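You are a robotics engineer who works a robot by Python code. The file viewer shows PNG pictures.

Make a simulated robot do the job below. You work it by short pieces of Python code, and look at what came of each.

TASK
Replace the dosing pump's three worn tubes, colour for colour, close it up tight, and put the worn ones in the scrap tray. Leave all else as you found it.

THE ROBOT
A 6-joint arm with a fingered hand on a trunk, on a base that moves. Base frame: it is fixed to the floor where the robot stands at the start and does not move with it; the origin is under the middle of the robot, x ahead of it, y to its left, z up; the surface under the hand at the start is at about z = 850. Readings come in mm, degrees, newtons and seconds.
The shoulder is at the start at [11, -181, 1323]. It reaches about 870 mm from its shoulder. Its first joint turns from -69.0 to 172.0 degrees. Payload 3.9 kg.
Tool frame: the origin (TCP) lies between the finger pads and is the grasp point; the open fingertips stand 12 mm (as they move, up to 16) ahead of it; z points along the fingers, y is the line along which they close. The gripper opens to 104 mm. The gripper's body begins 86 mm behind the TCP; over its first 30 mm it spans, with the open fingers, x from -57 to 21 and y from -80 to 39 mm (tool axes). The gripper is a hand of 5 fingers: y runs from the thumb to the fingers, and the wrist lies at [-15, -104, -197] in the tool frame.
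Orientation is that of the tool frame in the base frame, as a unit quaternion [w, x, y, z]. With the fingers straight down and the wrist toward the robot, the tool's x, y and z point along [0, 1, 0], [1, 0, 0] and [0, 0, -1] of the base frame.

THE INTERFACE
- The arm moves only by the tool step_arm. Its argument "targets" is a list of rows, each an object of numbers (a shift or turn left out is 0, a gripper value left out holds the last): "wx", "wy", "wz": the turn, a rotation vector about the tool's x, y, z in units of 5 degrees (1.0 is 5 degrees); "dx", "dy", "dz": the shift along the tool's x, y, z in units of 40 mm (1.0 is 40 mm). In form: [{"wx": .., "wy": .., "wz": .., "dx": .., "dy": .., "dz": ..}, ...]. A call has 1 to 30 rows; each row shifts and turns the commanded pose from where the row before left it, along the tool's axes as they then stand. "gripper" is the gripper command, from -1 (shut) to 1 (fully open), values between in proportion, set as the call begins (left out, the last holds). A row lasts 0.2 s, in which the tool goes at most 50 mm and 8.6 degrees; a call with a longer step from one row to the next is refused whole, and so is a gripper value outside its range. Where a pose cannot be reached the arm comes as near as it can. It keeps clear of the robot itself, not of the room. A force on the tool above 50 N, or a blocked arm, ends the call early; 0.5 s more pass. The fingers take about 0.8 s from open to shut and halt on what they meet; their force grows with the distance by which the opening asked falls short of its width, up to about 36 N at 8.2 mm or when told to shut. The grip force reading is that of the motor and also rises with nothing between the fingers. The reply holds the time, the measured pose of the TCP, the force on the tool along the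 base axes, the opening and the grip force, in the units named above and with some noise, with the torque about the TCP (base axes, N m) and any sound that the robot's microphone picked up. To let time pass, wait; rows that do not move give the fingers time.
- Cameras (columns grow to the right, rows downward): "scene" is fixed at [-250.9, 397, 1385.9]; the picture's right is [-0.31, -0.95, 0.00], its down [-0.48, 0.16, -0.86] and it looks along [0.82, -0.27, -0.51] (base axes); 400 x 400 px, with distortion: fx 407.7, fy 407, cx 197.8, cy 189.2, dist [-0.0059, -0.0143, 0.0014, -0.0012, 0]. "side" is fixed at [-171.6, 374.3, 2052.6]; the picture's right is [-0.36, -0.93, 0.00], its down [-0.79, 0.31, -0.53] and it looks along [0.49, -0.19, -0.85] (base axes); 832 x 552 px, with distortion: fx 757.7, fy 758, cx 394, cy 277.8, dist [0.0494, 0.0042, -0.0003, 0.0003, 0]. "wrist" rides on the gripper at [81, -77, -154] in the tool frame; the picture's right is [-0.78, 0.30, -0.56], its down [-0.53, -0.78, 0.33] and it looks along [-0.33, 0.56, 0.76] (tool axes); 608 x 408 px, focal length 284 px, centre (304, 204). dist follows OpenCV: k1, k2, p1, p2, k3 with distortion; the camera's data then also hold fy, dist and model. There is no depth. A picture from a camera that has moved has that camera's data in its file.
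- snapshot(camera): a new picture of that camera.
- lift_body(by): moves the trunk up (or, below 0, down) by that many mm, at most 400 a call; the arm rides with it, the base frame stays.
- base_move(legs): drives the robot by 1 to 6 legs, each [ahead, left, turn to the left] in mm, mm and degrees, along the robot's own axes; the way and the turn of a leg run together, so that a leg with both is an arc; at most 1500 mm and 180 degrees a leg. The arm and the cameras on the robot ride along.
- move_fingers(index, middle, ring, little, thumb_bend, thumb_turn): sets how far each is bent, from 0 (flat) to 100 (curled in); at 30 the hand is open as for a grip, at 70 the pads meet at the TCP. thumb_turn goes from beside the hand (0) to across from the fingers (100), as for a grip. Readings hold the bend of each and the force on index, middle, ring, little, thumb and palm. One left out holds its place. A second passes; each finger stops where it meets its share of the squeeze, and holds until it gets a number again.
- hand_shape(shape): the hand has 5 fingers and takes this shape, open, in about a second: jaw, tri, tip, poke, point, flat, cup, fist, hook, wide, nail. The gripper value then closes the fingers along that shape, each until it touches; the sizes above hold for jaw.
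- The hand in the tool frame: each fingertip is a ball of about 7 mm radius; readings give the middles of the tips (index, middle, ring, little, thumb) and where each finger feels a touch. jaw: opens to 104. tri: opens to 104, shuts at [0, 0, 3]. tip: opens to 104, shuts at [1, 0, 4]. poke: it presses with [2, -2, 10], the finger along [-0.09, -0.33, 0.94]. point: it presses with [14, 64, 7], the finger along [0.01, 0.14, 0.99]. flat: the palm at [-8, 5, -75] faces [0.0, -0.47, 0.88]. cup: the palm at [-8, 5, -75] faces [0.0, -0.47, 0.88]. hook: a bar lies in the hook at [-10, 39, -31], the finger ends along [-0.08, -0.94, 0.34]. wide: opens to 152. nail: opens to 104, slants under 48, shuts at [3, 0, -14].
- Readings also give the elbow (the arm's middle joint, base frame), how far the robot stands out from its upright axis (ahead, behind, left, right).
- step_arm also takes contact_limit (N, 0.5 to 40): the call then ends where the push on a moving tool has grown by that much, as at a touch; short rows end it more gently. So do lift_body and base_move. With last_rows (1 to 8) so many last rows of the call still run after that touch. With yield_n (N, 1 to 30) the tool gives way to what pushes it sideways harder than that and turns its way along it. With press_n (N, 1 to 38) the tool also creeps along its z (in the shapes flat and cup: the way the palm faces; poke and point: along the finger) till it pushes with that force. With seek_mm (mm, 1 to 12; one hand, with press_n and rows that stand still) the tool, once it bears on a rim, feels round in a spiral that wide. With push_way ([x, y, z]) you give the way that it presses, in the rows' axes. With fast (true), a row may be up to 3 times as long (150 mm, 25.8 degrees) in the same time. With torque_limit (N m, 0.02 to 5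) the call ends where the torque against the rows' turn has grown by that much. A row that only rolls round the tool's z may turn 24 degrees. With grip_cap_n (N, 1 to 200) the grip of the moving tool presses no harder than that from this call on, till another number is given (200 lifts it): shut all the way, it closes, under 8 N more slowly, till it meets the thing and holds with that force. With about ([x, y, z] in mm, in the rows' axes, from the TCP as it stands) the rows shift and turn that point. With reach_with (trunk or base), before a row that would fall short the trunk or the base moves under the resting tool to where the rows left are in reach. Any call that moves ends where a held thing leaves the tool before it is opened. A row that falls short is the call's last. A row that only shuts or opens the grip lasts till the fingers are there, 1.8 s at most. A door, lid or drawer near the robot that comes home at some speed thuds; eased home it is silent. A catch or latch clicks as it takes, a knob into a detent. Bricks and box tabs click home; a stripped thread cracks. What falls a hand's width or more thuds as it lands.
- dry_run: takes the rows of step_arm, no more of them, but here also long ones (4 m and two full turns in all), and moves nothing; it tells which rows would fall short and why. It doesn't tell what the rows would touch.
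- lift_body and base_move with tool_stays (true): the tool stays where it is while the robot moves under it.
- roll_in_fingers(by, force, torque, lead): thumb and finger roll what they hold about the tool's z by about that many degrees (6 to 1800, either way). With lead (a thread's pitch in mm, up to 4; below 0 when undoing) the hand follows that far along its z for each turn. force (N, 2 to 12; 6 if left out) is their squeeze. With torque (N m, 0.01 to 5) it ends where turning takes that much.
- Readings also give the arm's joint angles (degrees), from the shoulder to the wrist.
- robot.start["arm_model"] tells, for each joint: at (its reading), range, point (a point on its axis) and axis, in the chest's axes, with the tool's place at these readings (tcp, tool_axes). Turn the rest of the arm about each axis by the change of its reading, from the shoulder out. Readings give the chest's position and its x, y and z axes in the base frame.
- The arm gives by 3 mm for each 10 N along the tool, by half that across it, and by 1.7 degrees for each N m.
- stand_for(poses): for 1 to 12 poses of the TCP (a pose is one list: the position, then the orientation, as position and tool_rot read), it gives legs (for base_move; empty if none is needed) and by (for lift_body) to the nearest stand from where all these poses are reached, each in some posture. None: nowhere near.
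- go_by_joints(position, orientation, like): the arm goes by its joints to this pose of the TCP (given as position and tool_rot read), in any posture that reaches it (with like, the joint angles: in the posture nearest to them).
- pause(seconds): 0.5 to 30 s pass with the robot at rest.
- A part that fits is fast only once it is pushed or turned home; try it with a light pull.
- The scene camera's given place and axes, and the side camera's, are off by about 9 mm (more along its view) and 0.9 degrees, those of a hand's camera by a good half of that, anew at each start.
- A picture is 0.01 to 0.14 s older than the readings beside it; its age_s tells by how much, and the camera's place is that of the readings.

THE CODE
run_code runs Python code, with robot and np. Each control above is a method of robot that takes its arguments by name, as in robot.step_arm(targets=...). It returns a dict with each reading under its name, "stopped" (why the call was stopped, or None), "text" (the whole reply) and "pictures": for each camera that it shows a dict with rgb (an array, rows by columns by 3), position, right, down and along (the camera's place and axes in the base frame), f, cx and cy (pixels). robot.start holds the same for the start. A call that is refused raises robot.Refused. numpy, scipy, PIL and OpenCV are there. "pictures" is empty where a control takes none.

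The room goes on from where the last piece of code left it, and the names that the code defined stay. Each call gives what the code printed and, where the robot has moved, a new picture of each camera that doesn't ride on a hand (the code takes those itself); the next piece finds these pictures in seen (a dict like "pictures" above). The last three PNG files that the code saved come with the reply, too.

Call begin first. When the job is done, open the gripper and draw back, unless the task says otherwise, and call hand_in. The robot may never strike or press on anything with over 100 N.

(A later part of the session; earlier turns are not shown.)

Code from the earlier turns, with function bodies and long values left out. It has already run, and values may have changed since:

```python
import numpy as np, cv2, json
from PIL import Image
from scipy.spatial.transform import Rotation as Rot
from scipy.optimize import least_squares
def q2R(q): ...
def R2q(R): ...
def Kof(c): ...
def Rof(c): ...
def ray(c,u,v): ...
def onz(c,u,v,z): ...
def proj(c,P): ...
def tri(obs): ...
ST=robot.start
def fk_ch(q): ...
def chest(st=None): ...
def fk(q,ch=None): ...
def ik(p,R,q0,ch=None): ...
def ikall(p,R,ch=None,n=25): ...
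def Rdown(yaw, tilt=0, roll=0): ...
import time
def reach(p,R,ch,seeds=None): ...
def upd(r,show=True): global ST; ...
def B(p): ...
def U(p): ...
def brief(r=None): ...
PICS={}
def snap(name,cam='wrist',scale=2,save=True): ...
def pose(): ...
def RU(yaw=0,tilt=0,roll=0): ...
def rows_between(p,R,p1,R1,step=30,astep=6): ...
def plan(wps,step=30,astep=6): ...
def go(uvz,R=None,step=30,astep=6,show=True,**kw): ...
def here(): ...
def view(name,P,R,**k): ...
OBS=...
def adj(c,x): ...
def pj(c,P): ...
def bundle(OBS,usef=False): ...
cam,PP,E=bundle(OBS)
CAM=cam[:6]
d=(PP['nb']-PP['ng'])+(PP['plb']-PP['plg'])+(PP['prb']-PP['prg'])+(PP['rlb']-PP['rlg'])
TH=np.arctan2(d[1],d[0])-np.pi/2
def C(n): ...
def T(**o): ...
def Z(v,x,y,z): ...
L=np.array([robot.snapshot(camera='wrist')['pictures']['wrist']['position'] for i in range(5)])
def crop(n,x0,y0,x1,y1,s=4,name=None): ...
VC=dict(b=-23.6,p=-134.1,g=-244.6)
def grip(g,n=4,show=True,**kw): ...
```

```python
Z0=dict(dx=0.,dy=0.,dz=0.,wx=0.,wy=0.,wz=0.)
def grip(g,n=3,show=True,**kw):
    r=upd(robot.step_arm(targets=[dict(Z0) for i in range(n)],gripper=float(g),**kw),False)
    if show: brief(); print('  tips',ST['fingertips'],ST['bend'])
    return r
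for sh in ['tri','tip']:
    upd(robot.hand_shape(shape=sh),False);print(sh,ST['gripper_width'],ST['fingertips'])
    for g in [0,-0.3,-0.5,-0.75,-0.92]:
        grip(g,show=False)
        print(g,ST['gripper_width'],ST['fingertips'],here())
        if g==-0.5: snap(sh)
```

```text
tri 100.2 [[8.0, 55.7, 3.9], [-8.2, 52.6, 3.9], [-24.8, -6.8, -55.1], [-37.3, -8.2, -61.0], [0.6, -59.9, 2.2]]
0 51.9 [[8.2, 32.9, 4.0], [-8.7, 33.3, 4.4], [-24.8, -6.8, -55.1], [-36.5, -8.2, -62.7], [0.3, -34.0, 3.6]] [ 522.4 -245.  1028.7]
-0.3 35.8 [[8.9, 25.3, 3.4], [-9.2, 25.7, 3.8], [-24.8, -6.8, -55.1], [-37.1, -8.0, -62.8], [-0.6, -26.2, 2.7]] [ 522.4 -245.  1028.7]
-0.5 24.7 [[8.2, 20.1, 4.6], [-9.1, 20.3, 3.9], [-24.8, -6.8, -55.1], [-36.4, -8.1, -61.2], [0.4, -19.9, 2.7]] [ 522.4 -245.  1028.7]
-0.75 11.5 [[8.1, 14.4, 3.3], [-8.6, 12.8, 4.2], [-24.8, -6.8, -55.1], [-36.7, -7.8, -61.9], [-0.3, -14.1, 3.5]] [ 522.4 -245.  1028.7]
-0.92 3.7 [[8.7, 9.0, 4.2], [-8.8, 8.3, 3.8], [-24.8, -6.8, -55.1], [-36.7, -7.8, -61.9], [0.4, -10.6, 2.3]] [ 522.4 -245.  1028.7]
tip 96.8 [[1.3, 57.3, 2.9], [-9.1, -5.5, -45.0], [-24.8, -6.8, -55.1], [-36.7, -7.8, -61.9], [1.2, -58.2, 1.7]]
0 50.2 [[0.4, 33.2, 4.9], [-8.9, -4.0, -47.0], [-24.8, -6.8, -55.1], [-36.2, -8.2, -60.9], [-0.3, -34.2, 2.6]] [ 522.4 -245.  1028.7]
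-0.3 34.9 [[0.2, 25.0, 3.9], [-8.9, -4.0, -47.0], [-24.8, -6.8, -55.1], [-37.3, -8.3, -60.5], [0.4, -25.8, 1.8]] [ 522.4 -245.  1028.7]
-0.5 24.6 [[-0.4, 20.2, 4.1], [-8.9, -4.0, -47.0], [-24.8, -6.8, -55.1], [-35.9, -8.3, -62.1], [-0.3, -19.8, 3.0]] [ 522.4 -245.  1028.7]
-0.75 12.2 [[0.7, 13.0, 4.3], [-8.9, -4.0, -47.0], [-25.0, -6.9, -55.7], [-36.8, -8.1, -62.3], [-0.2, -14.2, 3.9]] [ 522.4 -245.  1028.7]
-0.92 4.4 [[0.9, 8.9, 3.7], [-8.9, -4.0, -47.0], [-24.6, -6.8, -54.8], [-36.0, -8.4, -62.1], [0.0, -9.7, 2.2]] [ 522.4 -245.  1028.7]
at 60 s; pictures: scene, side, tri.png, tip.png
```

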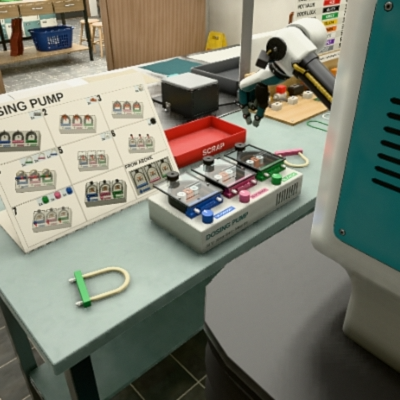

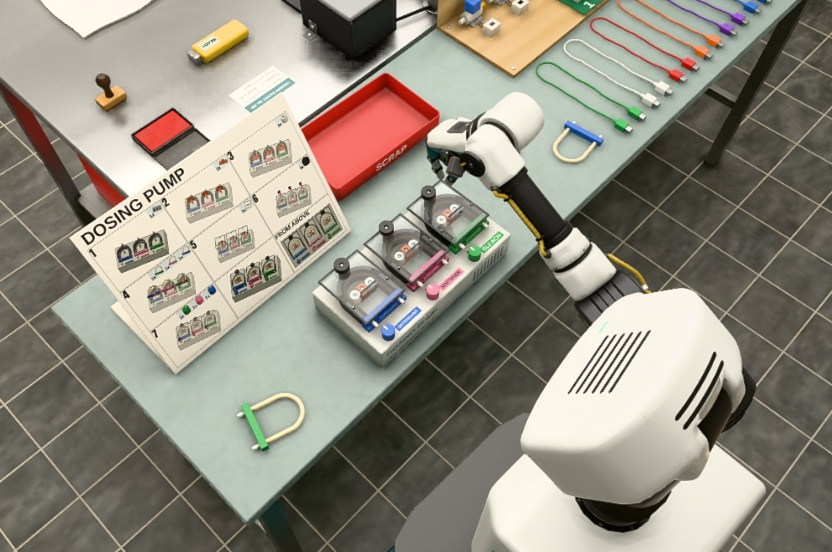

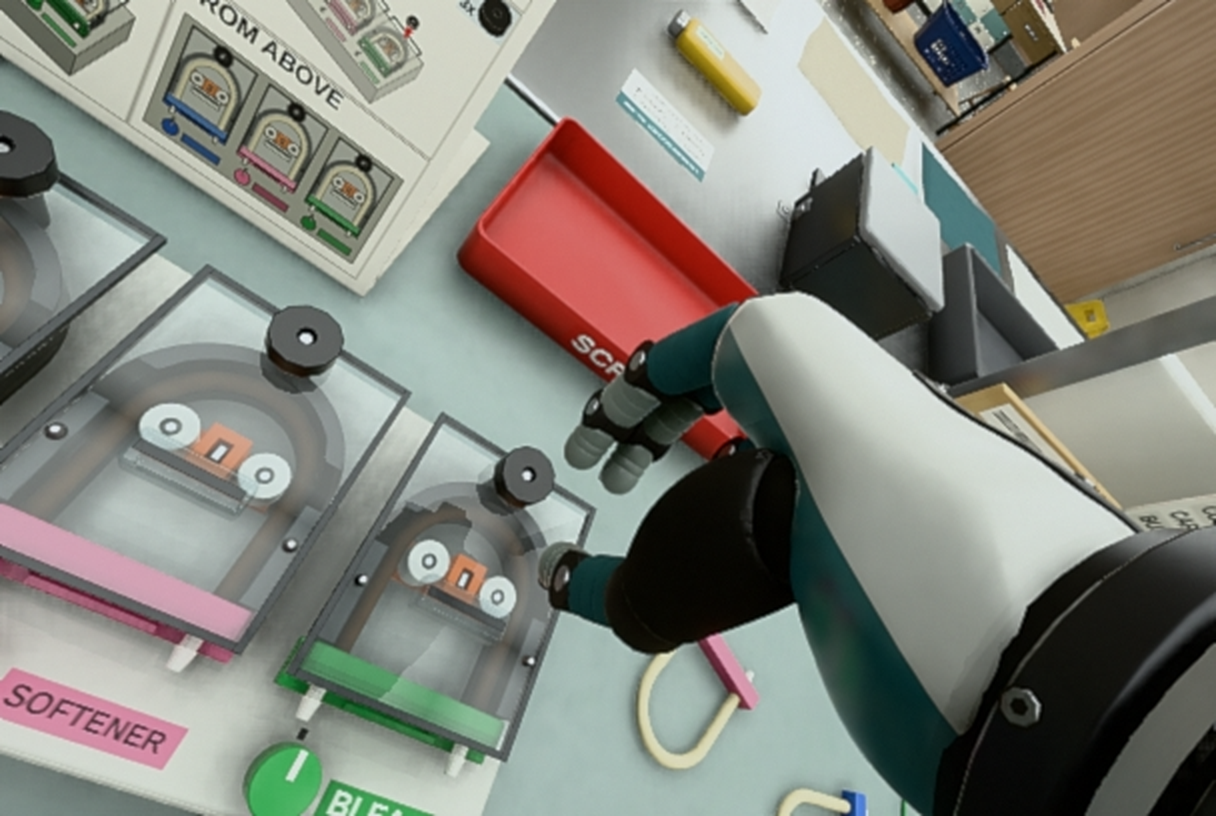

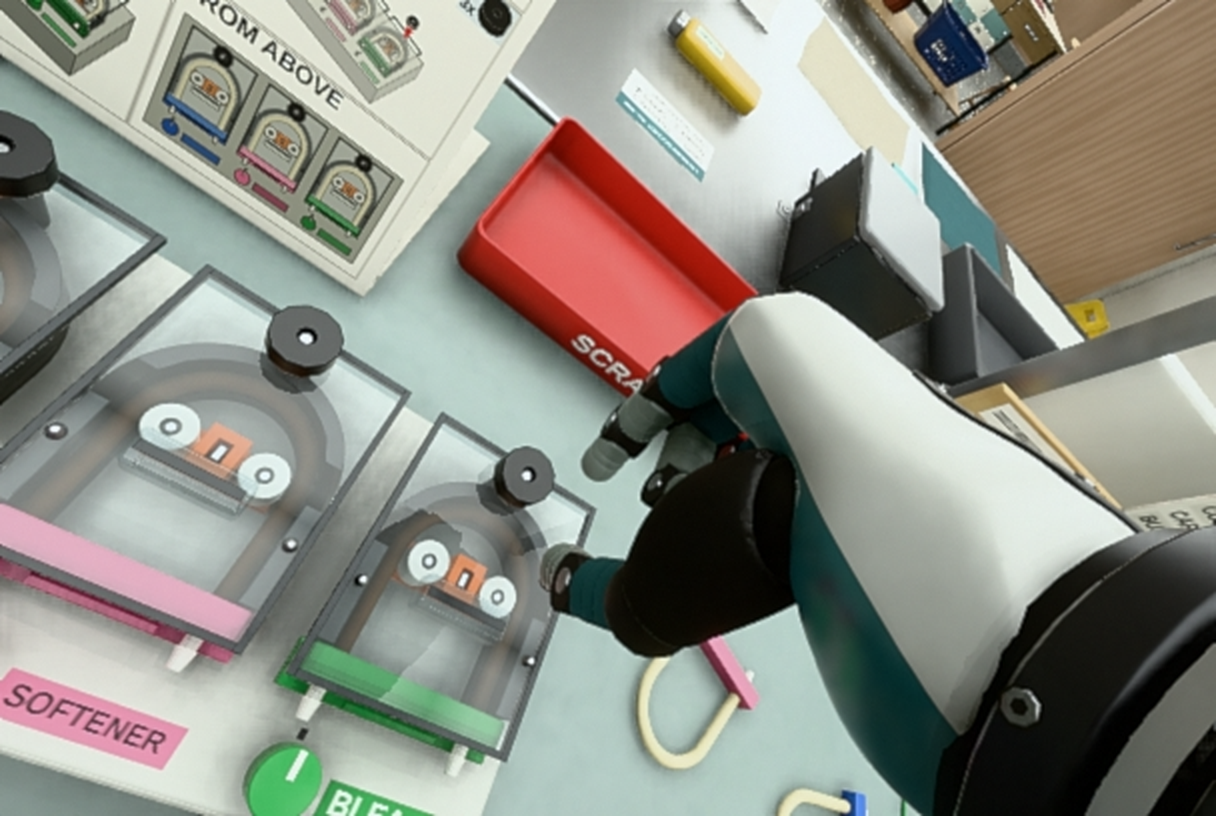

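```python
def err(P,R): 
    p,Rn=pose();return np.array(P,float)-U(p),np.degrees(U(Rot.from_matrix(R@Rn.T).as_rotvec()))
def fine(P,R,tol=0.5,n=3,show=True,**kw):
    go(P,R,show=False,**kw)
    for i in range(n):
        if ST['stopped']: break
        upd(robot.pause(seconds=0.5),False)
        e,a=err(P,R)
        if np.abs(e).max()<tol and np.abs(a).max()<0.3: break
        go(P,R,show=False)
    if show: brief();print('   err',*[np.round(x,2).tolist() for x in err(P,R)])
P=(559.2,VC['g'],985)
for i in range(4):
    go(P,RU(0),show=False);print(*[np.round(x,2).tolist() for x in err(P,RU(0))],end=' | ')
    upd(robot.pause(seconds=0.5),False);print(*[np.round(x,2).tolist() for x in err(P,RU(0))])
grip(-1,grip_cap_n=5)
go((559.2,VC['g'],960),RU(0),step=1.0,contact_limit=1.5);print(ST['text'])
snap('t1');crop('t1',400,300,800,700,5)
```

```text
[1.25, -0.81, 0.5] [0.19, -0.29, 0.29] | [0.72, -1.01, 0.8] [0.03, -0.25, 0.36]
[0.63, -0.97, 0.6] [-0.35, -0.09, -0.22] | [0.72, -1.01, 0.5] [-0.35, -0.09, -0.22]
[1.07, 0.48, 0.8] [0.35, 0.09, -0.22] | [0.54, 0.5, 0.7] [0.35, 0.09, -0.22]
[0.07, 0.94, -1.5] [-0.12, 0.19, 0.2] | [-0.27, 0.66, -1.3] [-0.22, 0.13, 0.2]
t 66.0 uvz [ 559.4 -245.3  986.4] F [-1.  -0.3 -0.6] T [-0.0, -0.03, 0.0] w 0.0 gf 5.1 ff [0.0, 0.1, 0.1, 0.1, 0.1, 0.0] stop None
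  tips [[1.2, 4.8, 3.8], [-8.9, -4.0, -54.3], [-24.7, -7.1, -61.7], [-35.9, -8.4, -66.9], [0.4, -4.9, 2.5]] [70.0, 97.0, 99.0, 100.0, 70.0, 100.0]
t 70.9 uvz [ 559.7 -244.5  967.2] F [-0.8  0.9  1.2] T [0.0, -0.02, -0.03] w 0.0 gf 5.2 ff [0.0, 0.1, 0.1, 0.0, 0.0, 0.1] stop stopped in row 22: the force on the tool changed by as much as was asked; the commanded pose now lies on the row's line, as far along as the tool got
time: 70.9
position: [610.7, 10.0, 967.2]
tool_rot: [-0.001, 0.542, 0.84, 0.002]
force: [-1.1, 0.5, 1.2]
torque: [0.01, -0.02, -0.03]
gripper_width: 0.0
finger_force: 5.2
shape: tip
bend: [70.0, 100.0, 100.0, 100.0, 70.0, 100.0]
finger forces: [0.0, 0.1, 0.1, 0.0, 0.0, 0.1]
fingertips: [[1.2, 4.8, 3.8], [-8.3, -3.2, -57.2], [-25.3, -4.5, -63.9], [-36.9, -6.4, -69.0], [0.4, -4.9, 2.5]]
joint angles: [27.5, 23.3, 0.0, 87.3, 24.8, -77.6, -2.9]
elbow: [223.5, -78.5, 1066.8]
joints allow a turn about the tool's z of: [130.0, -70.0]
trunk travel left (down, up): [-425.0, 32.0]
robot x, y, heading: [-56.0, 141.8, 22.4]
stands out: [611.0, 307.0, 292.0, 438.0]
chest position: [-81.9, 126.2, 1322.3]
chest axes: [[0.925, 0.38, -0.0045], [-0.38, 0.925, 0.003], [0.0053, -0.0011, 1.0]]
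stopped in row 22: the force on the tool changed by as much as was asked; the commanded pose now lies on the row's line, as far along as the tool got
at 71 s; pictures: scene, side, t1.png, t1c.png
```

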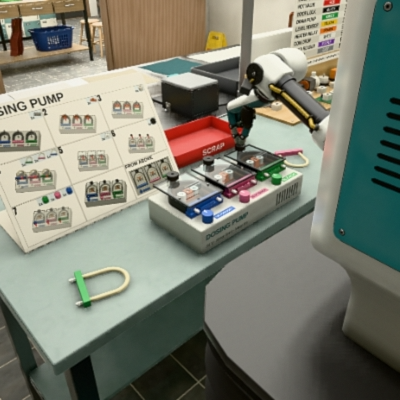

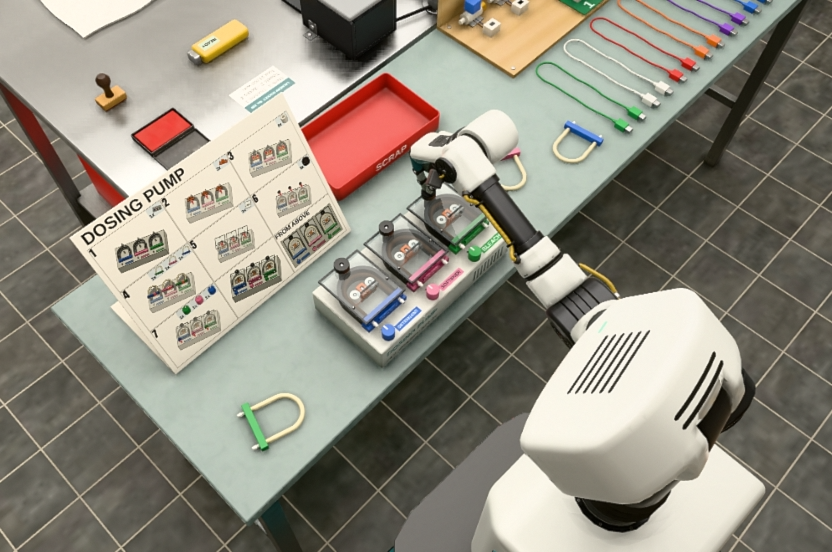

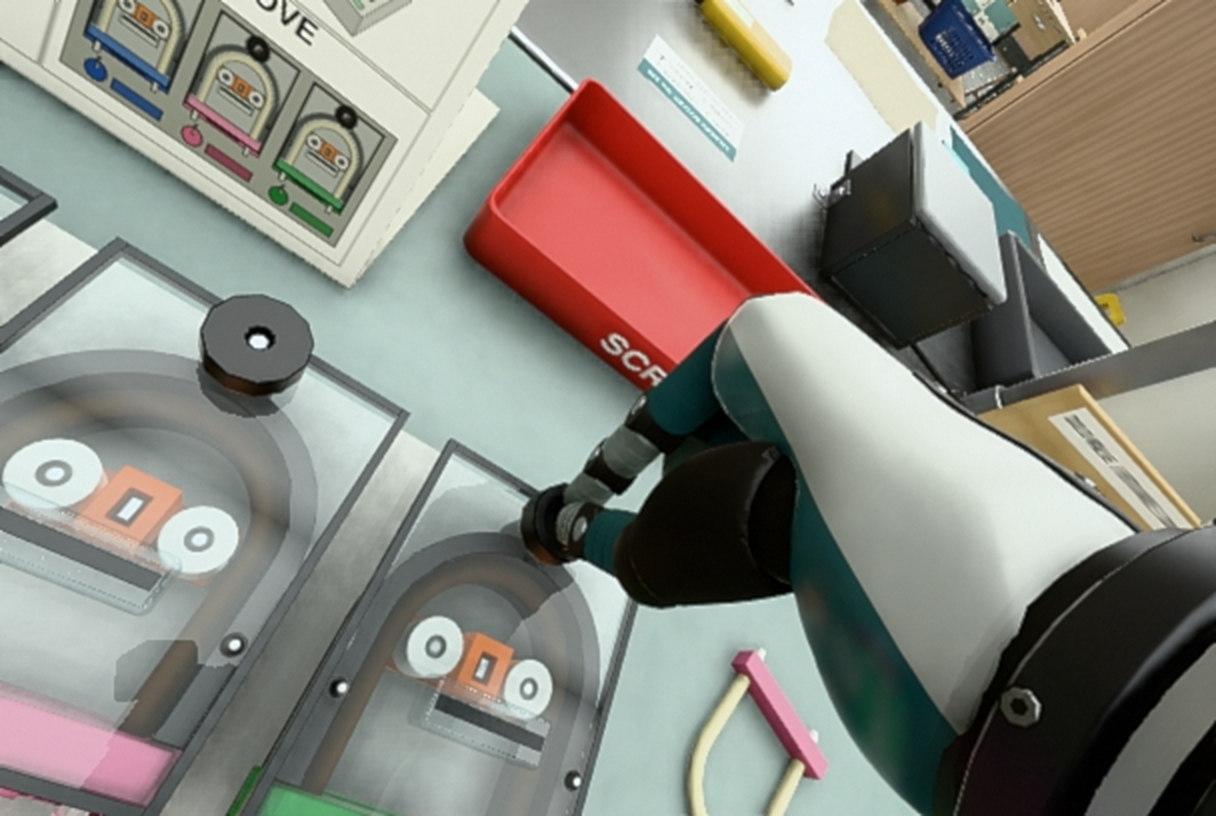

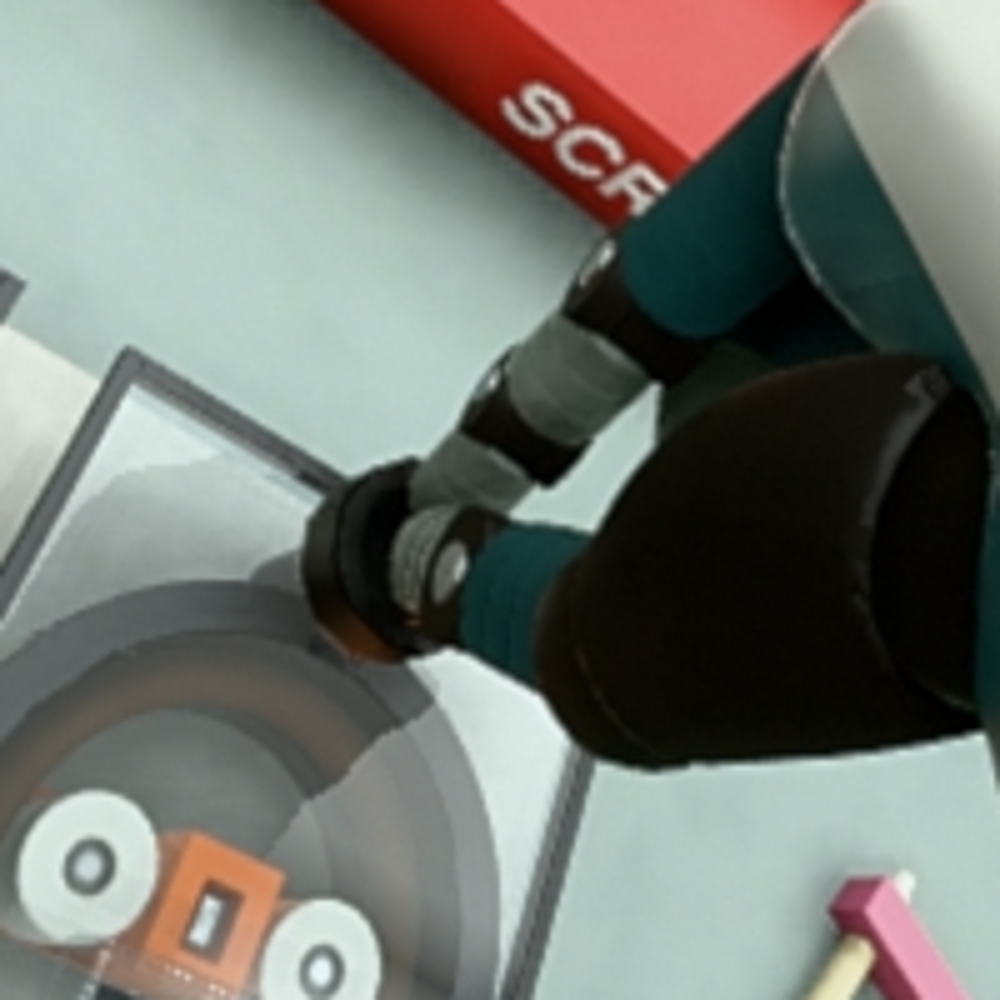

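```python
def gw(w): return float(np.clip((w+1.3)/52-1,-1,1))
go((559.2,VC['g'],978),RU(0),show=False)
grip(gw(42),show=False)
fine((559.2,VC['g'],966),RU(0),tol=0.7)
go((559.2,VC['g'],955),RU(0),step=3,contact_limit=3)
grip(-1,grip_cap_n=6,n=5)
print(ST['text'])
snap('t2');crop('t2',400,300,800,700,5)
```

```text
t 77.0 uvz [ 558.1 -245.3  964.6] F [-0.6 -0.7  0.3] T [-0.02, 0.02, -0.01] w 43.2 gf 0.1 ff [0.0, 0.0, 0.1, 0.0, 0.0, 0.0] stop None
   err [1.07, 0.7, 1.4] [0.25, 0.03, 0.29]
t 78.3 uvz [ 559.8 -243.8  956.1] F [-1.  -0.7 -0.1] T [0.02, -0.01, 0.01] w 43.2 gf 0.2 ff [0.1, 0.0, 0.0, 0.0, 0.0, 0.0] stop None
t 80.9 uvz [ 559.8 -243.8  955.9] F [ 0.2  0.1 -0.3] T [0.0, 0.05, -0.04] w 25.1 gf 3.6 ff [3.0, 0.1, 0.0, 0.0, 3.0, 0.0] stop None
  tips [[1.0, 16.0, 4.6], [-9.1, -3.6, -51.8], [-25.5, -6.5, -59.9], [-36.6, -7.4, -65.8], [-0.4, -22.3, 2.5]] [62.0, 96.0, 98.0, 100.0, 58.0, 100.0]
time: 80.9
position: [610.5, 10.7, 955.9]
tool_rot: [0.001, 0.543, 0.839, -0.001]
force: [0.1, 0.2, -0.3]
mean force: [0.54, 0.01, 0.08]
torque: [-0.02, 0.05, -0.04]
gripper_width: 25.1
finger_force: 3.6
shape: tip
bend: [62.0, 96.0, 98.0, 100.0, 58.0, 100.0]
finger forces: [3.0, 0.1, 0.0, 0.0, 3.0, 0.0]
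fingertips: [[1.0, 16.0, 4.6], [-9.1, -3.6, -51.8], [-25.5, -6.5, -59.9], [-36.6, -7.4, -65.8], [-0.4, -22.3, 2.5]]
touch: [[-1.2, 12.0, 3.9], -, -, -, [-1.4, -15.8, 2.8]]
joint angles: [27.1, 22.4, 0.0, 86.0, 23.7, -76.2, -3.5]
elbow: [222.6, -80.0, 1061.0]
joints allow a turn about the tool's z of: [120.0, -70.0]
trunk travel left (down, up): [-425.0, 32.0]
robot x, y, heading: [-56.0, 141.8, 22.4]
stands out: [612.0, 307.0, 292.0, 436.0]
chest position: [-81.7, 126.4, 1322.3]
chest axes: [[0.925, 0.3799, -0.0047], [-0.3799, 0.925, 0.003], [0.0055, -0.001, 1.0]]
at 81 s; pictures: scene, side, t2.png, t2c.png
```

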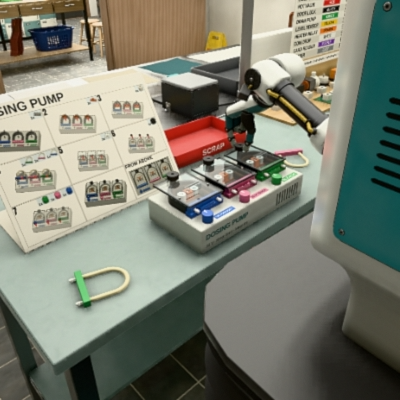

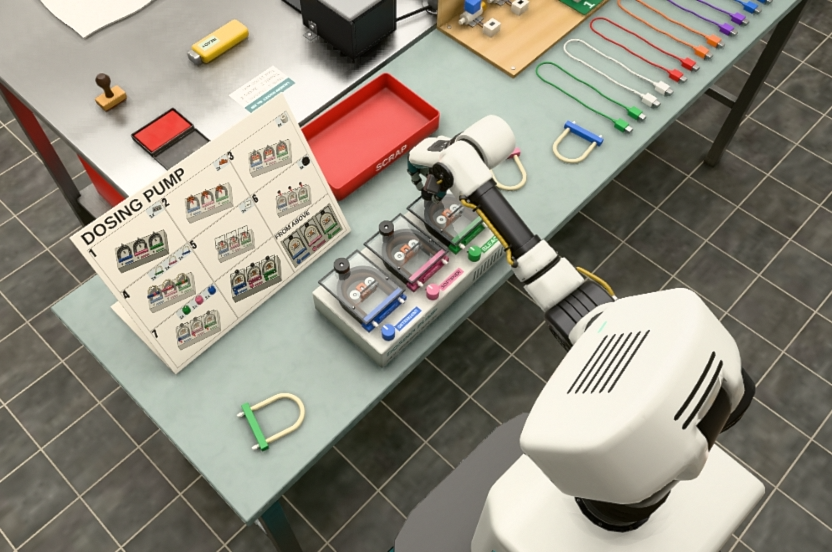

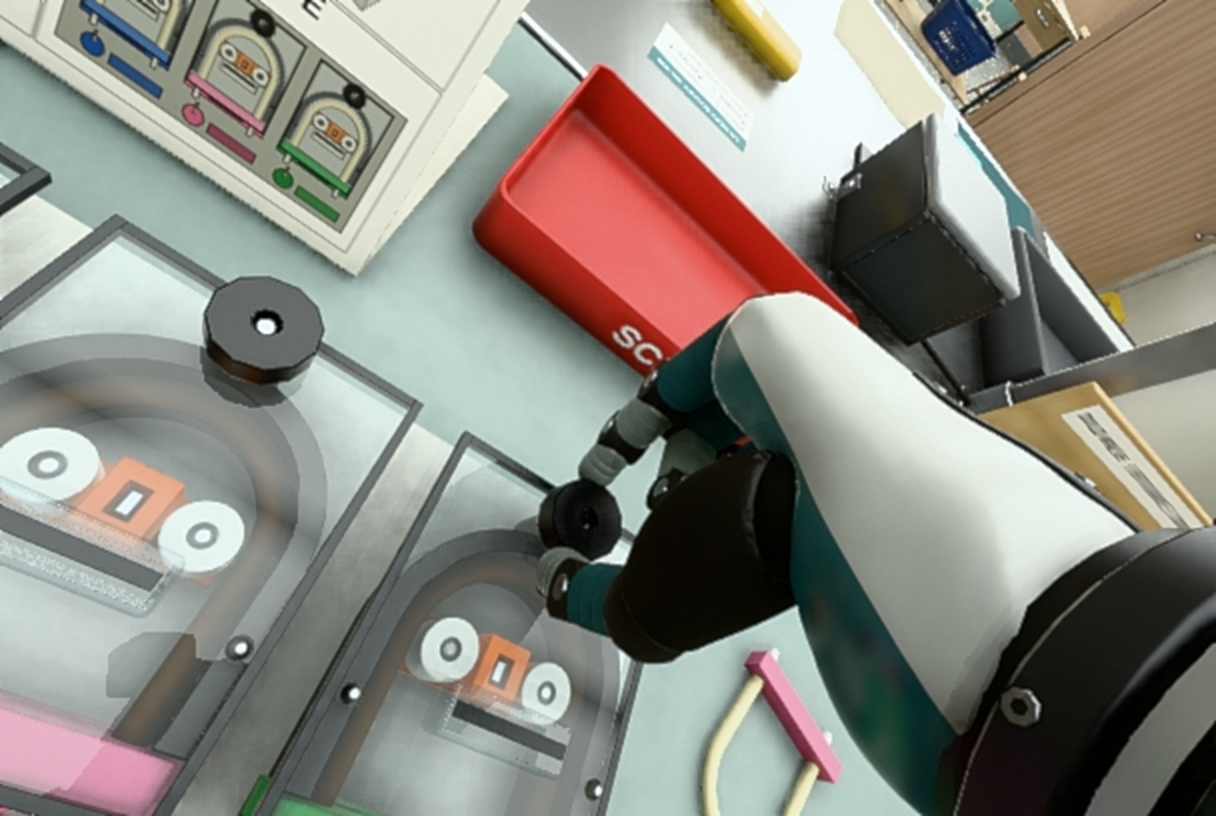

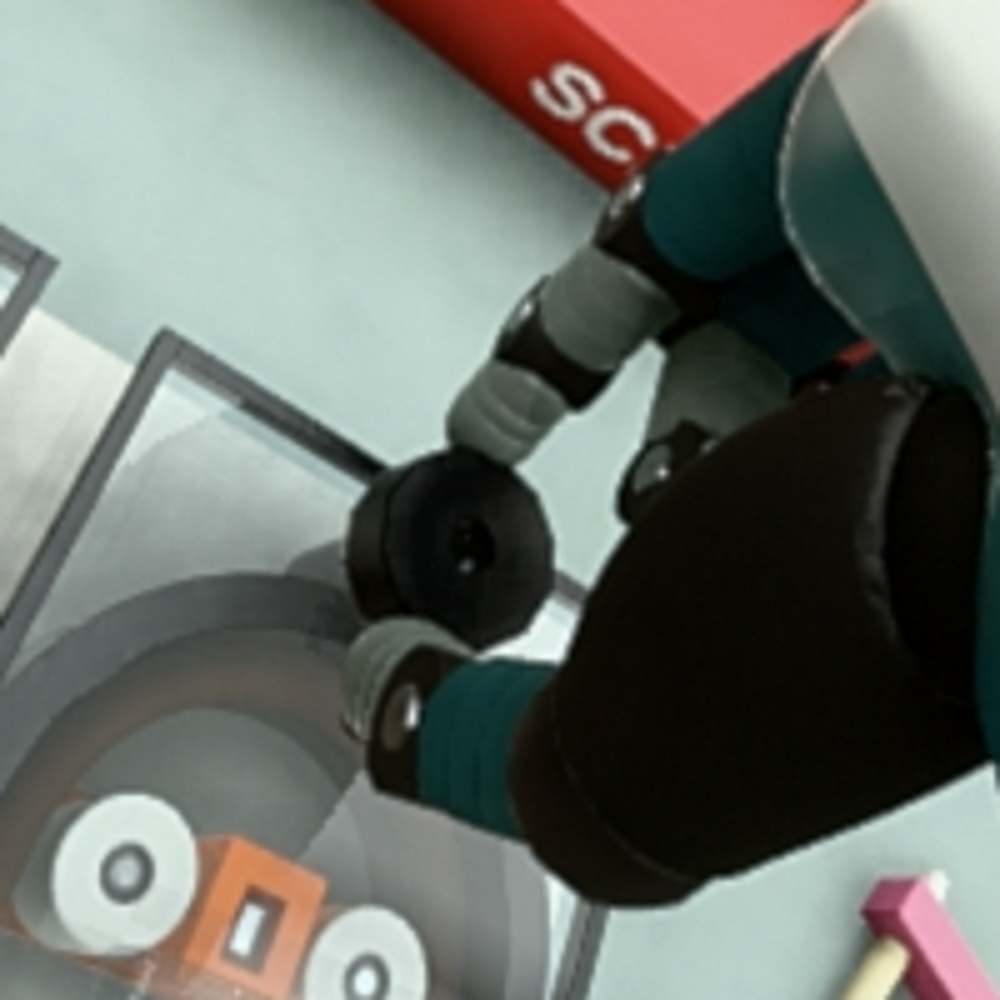

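```python
def tool(n,P): c=PICS[n];return c['R'].T@(B(P)-c['tcp'])
P=Z('t2',587,518,956.2);print(P,tool('t2',P))
print(Z('t2',267,323,956.2),Z('t1',260,338,956.2))
grip(gw(36),show=False)
go((558.0,-244.8,955.3),RU(0))
r=upd(robot.roll_in_fingers(by=-180,force=8,lead=-1.0));print(r['text'])
snap('t3');crop('t3',400,300,800,700,5)
```

```text
[ 558.1 -244.2  956.2] [-0.5 -1.7 -0.3]
[ 558.2 -134.3  956.2] [ 558.8 -133.8  956.2]
t 82.9 uvz [ 558.5 -245.8  956.1] F [-0.1  0.2 -0.4] T [-0.02, -0.01, -0.02] w 37.1 gf 0.1 ff [0.0, 0.0, 0.0, 0.1, 0.0, 0.0] stop None
t 111.9 uvz [ 557.4 -244.   955.7] F [ 0.5  1.  -0.3] T [0.0, 0.03, -0.01] w 36.3 gf 0.1 ff [0.0, 0.1, 0.0, 0.0, 0.0, 0.0] stop None
time: 111.9
position: [608.4, 9.5, 955.7]
tool_rot: [-0.002, 0.54, 0.842, 0.005]
force: [0.1, 1.1, -0.3]
mean force: [0.16, 0.23, 0.02]
torque: [-0.01, 0.03, -0.01]
gripper_width: 36.3
finger_force: 0.1
shape: tip
bend: [56.0, 93.0, 95.0, 96.0, 56.0, 100.0]
finger forces: [0.0, 0.1, 0.0, 0.0, 0.0, 0.0]
fingertips: [[0.4, 24.9, 4.1], [-8.9, -3.7, -47.6], [-24.3, -7.0, -56.4], [-36.7, -7.7, -61.7], [-0.1, -24.9, 3.0]]
joint angles: [26.5, 23.3, 0.0, 86.7, 25.3, -75.8, -3.4]
elbow: [221.3, -83.4, 1064.3]
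trunk travel left (down, up): [-425.0, 32.0]
robot x, y, heading: [-56.0, 141.8, 22.4]
stands out: [616.0, 307.0, 292.0, 437.0]
chest position: [-81.8, 126.3, 1322.3]
chest axes: [[0.925, 0.38, -0.0046], [-0.3799, 0.925, 0.003], [0.0054, -0.0011, 1.0]]
fingers rolled: -180.0
strokes: 3
at 112 s; pictures: scene, side, t3.png, t3c.png
```

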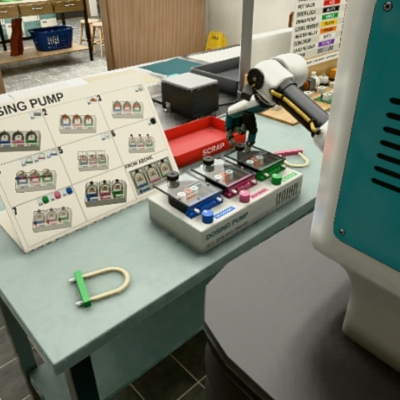

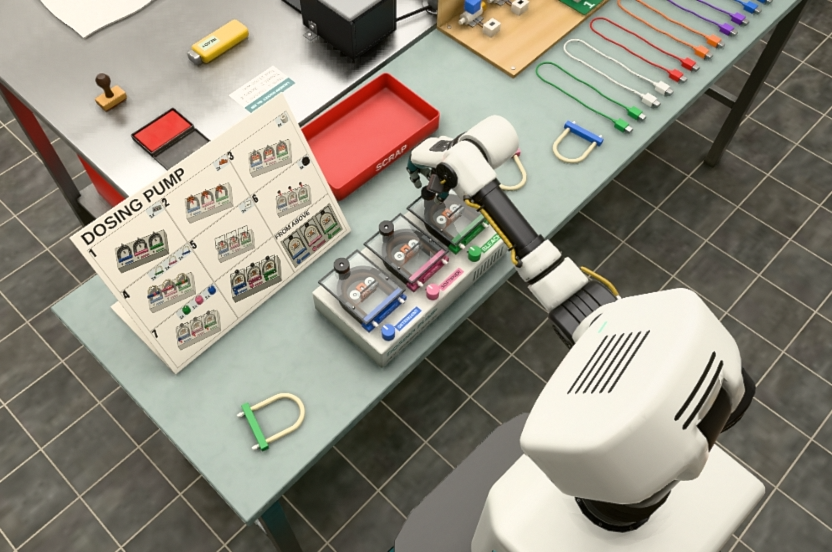

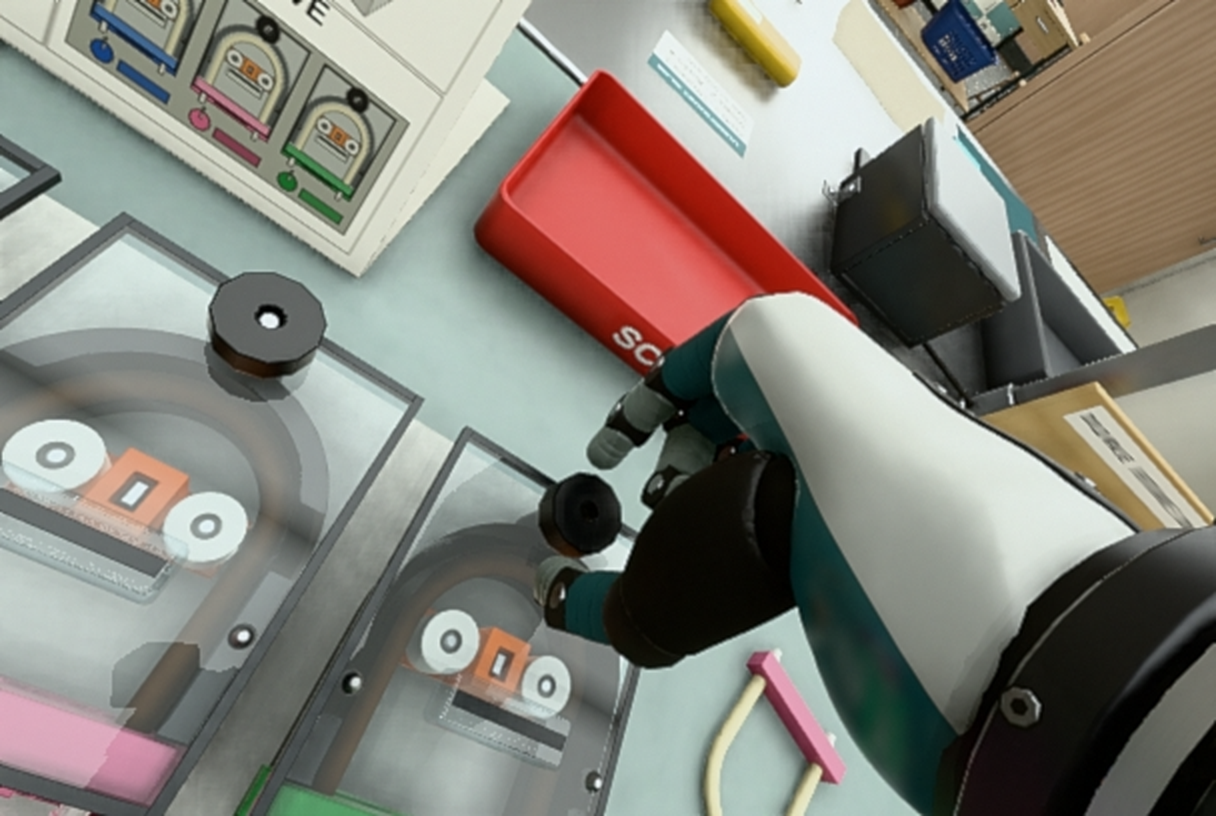

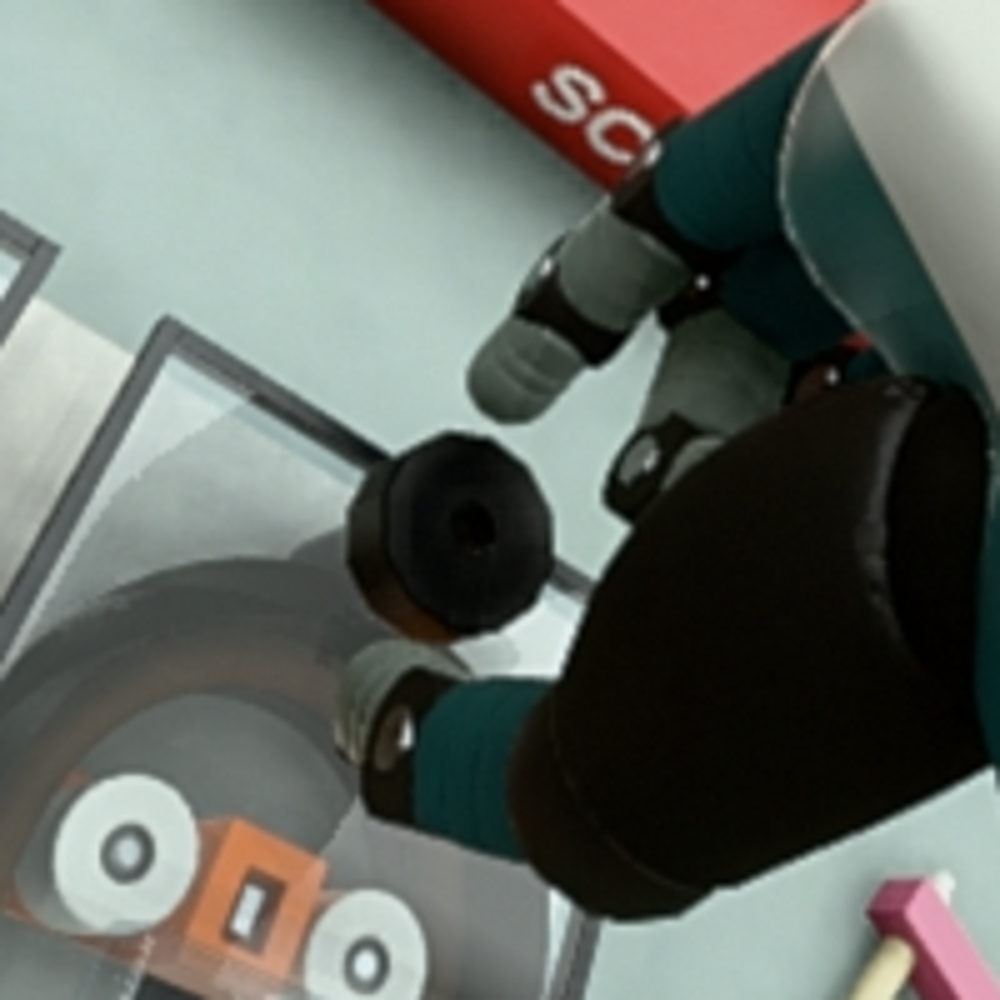

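```python
r=upd(robot.roll_in_fingers(by=-720,force=8,lead=-1.25));print(r['text'].split('chest axes')[1])
snap('t4');crop('t4',400,300,800,700,5)
```

```text
t 177.4 uvz [ 558.2 -244.5  958.5] F [0.5 0.6 1.6] T [-0.01, -0.0, 0.0] w 29.1 gf 0.2 ff [0.1, 0.0, 0.1, 0.1, 0.0, 0.0] stop None
: [[0.925, 0.38, -0.0049], [-0.3799, 0.925, 0.0033], [0.0058, -0.0012, 1.0]]
fingers rolled: -530.0
strokes: 6
at 177 s; pictures: scene, side, t4.png, t4c.png
```

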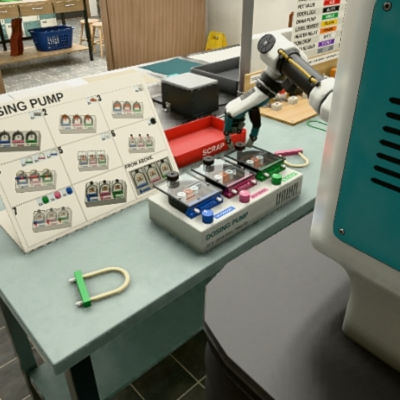

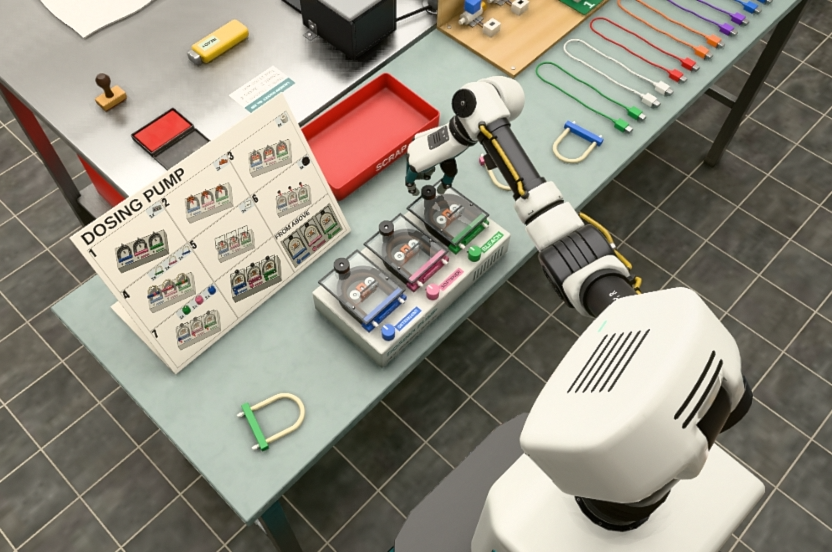

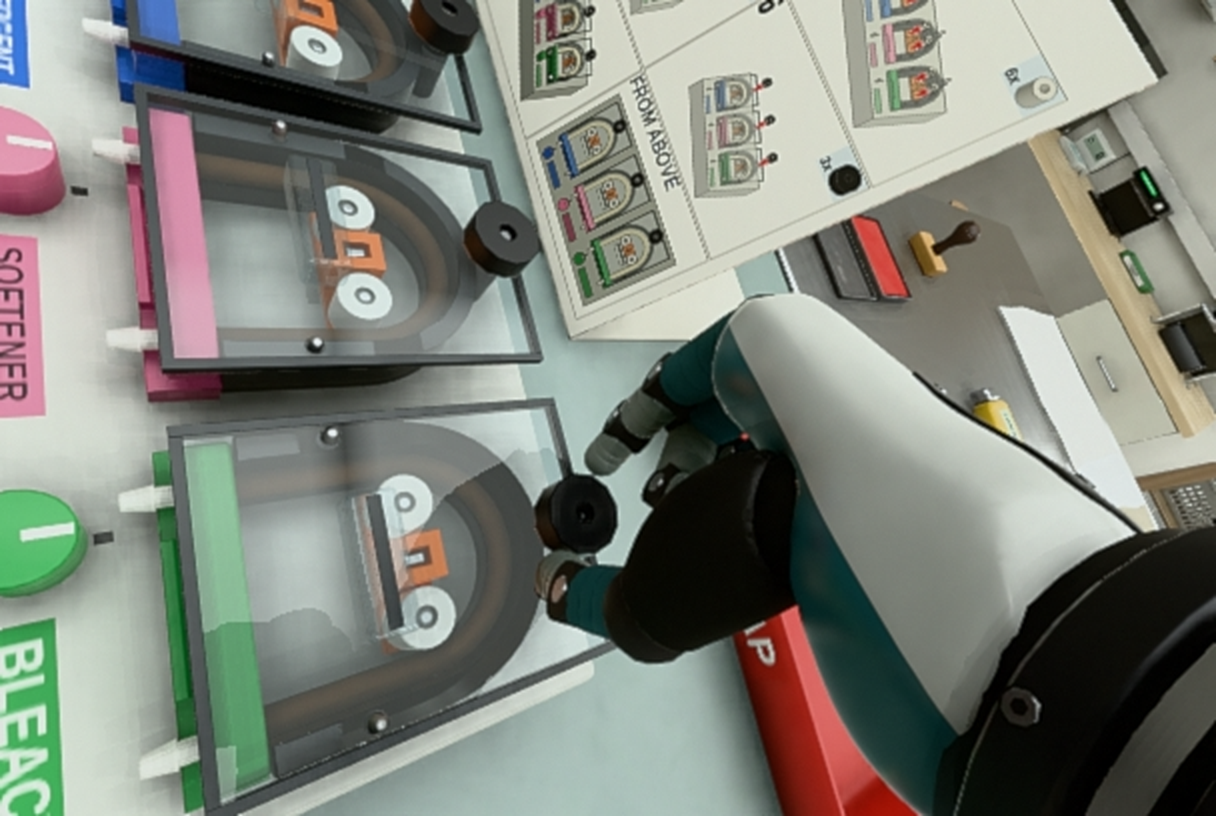

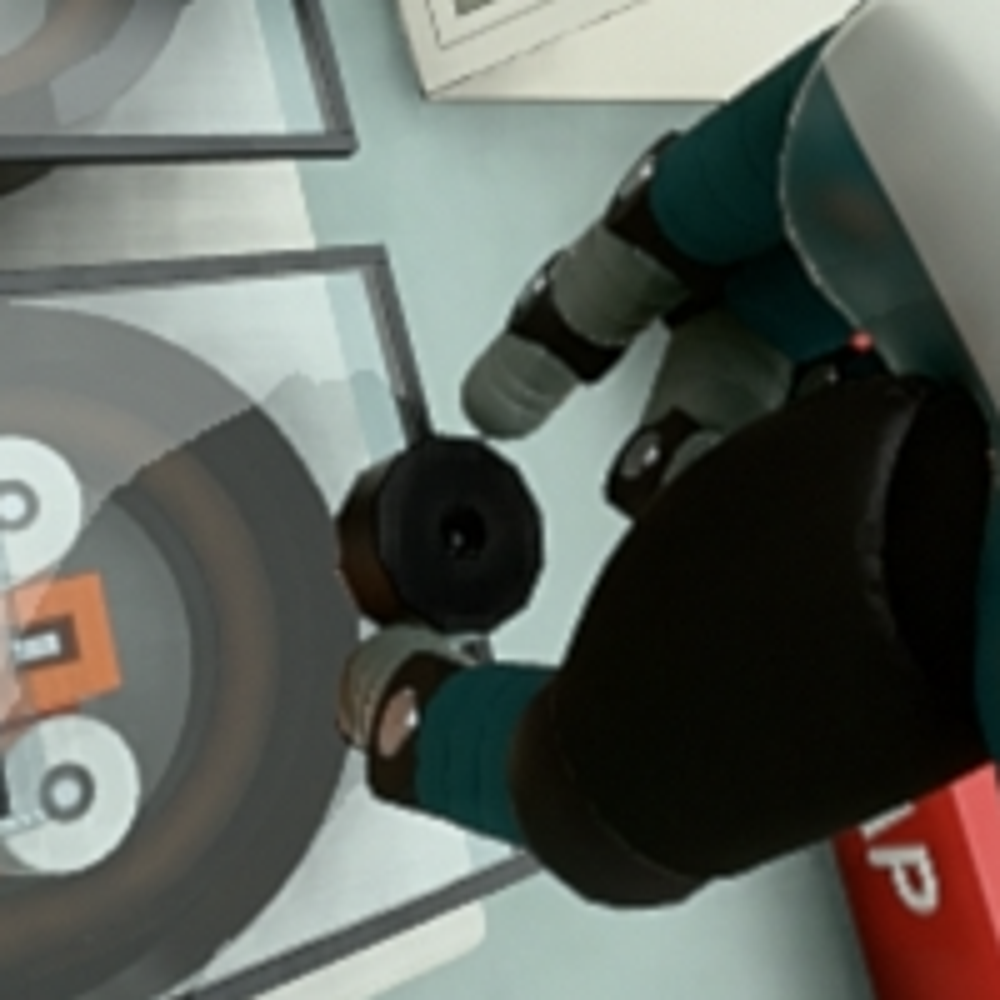

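```python
print(r['text']);print({k:v for k,v in r.items() if k not in('text','pictures')}.keys())
def yaw(R=None):
    R=pose()[1] if R is None else R;y=U(R[:,1]);return np.degrees(np.arctan2(y[1],y[0]))
print(yaw())
def onaxis(v,x,y,uv):
    o,d=ray(C(v),x/2,y/2);o=U(o);d=U(d);t=((np.array(uv)-o[:2])@d[:2])/(d[:2]@d[:2]);return o+t*d
print(onaxis('t2',587,518,(558.2,-244.4)),onaxis('t3',589.5,511,(558.2,-244.4)),onaxis('t4',584.8,513.2,(558.2,-244.4)))
print(onaxis('t4',508,233,(558.5,-134.1)))
grip(gw(40),show=False)
go((558.2,-244.4,980),RU(yaw()),show=False)
go((558.2,-244.4,980),RU(0),show=False)
grip(-1,grip_cap_n=5,show=False)
go((558.2,-244.4,960),RU(0),step=0.7,contact_limit=1.5)
```

```text
time: 177.4
position: [609.3, 9.4, 958.5]
tool_rot: [-0.003, 0.132, 0.991, 0.007]
force: [0.2, 0.7, 1.6]
mean force: [0.34, 0.09, -0.26]
torque: [-0.01, -0.01, 0.0]
gripper_width: 29.1
finger_force: 0.2
shape: tip
bend: [57.0, 93.0, 95.0, 97.0, 58.0, 100.0]
finger forces: [0.1, 0.0, 0.1, 0.1, 0.0, 0.0]
fingertips: [[0.2, 21.8, 3.3], [-7.9, -2.9, -48.0], [-24.3, -7.0, -56.4], [-35.5, -7.5, -62.2], [0.6, -23.0, 2.3]]
joint angles: [41.9, 28.2, 0.0, 63.6, 55.5, -90.0, -59.8]
elbow: [281.3, -85.7, 1123.1]
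trunk travel left (down, up): [-425.0, 32.0]
robot x, y, heading: [-56.0, 141.8, 22.4]
stands out: [631.0, 307.0, 292.0, 522.0]
chest position: [-81.3, 126.1, 1322.3]
chest axes: [[0.925, 0.38, -0.0049], [-0.3799, 0.925, 0.0033], [0.0058, -0.0012, 1.0]]
fingers rolled: -530.0
strokes: 6
dict_keys(['stopped', 'time', 'position', 'tool_rot', 'force', 'mean force', 'torque', 'gripper_width', 'finger_force', 'shape', 'bend', 'finger forces', 'fingertips', 'joint angles', 'elbow', 'trunk travel left (down, up)', 'robot x, y, heading', 'stands out', 'chest position', 'chest axes', 'fingers rolled', 'strokes'])
50.28894070358191
[ 558.2 -244.4  955.9] [ 558.1 -244.5  957.4] [ 558.1 -243.8  956.1]
[ 557.5 -133.2  955.1]
t 188.4 uvz [ 558.3 -244.5  969.1] F [ 0.3 -0.7  0.9] T [0.03, -0.03, 0.02] w 0.0 gf 5.5 ff [0.0, 0.0, 0.0, 0.0, 0.0, 0.1] stop stopped in row 19: the force on the tool changed by as much as was asked; the commanded pose now lies on the row's line, as far along as the tool got
at 188 s; pictures: scene, side
```

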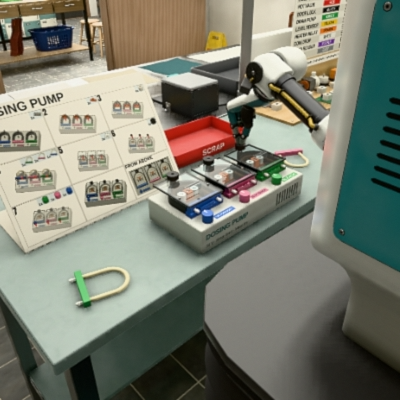

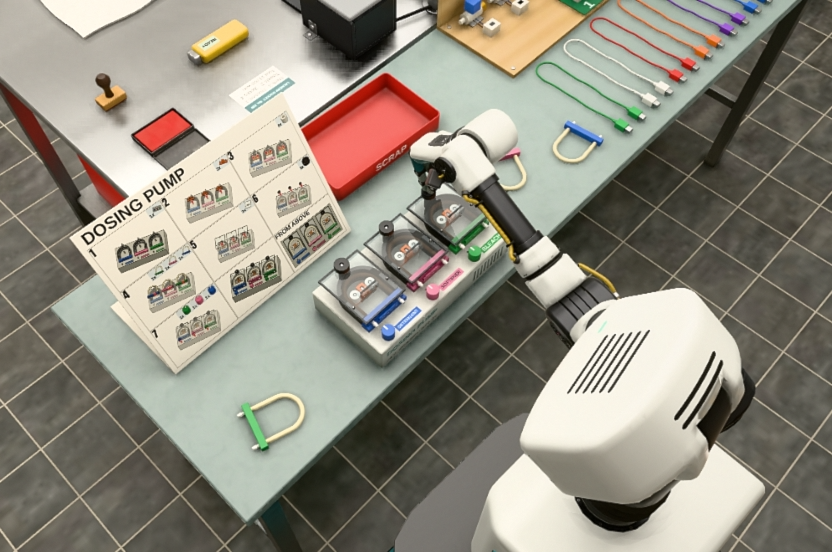

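```python
NU=558.3
go((NU,-244.4,975),RU(0),show=False)
grip(gw(38),show=False)
go((NU,-244.4,957),RU(0),step=4,contact_limit=3)
t0=time.time()
def tail(r): return r['text'].split('chest axes')[1].split('\n',1)[1].replace('\n',' | ')
for i in range(2):
    r=upd(robot.roll_in_fingers(by=-720,force=8,lead=-1.0));print(tail(r),yaw(),time.time()-t0)
    if r['stopped'] or r['finger_force']>1 or len(tail(r))>45: break
snap('t5');crop('t5',400,300,800,700,5)
```

```text
t 192.1 uvz [ 559.8 -245.3  957.2] F [-0.5 -0.6 -0.5] T [0.01, 0.03, 0.01] w 38.8 gf 0.0 ff [0.1, 0.0, 0.0, 0.1, 0.0, 0.1] stop None
t 259.1 uvz [ 557.8 -243.8  961. ] F [-0.2  0.5  0. ] T [0.01, 0.03, -0.01] w 31.5 gf 0.0 ff [0.0, 0.1, 0.0, 0.1, 0.1, 0.1] stop None
fingers rolled: -530.0 | strokes: 6 49.95116653839142 121.73559594154358
t 308.8 uvz [ 557.3 -245.4  972.7] F [ 0.   0.1 -0.8] T [-0.01, 0.0, 0.01] w 0.0 gf 4.3 ff [0.1, 0.0, 0.0, 0.0, 0.0, 0.0] stop the grip shut on nothing
fingers rolled: -300.0 | strokes: 5 | stopped: the grip shut on nothing 49.59535845831625 203.0267424583435
at 309 s; pictures: scene, side, t5.png, t5c.png
```

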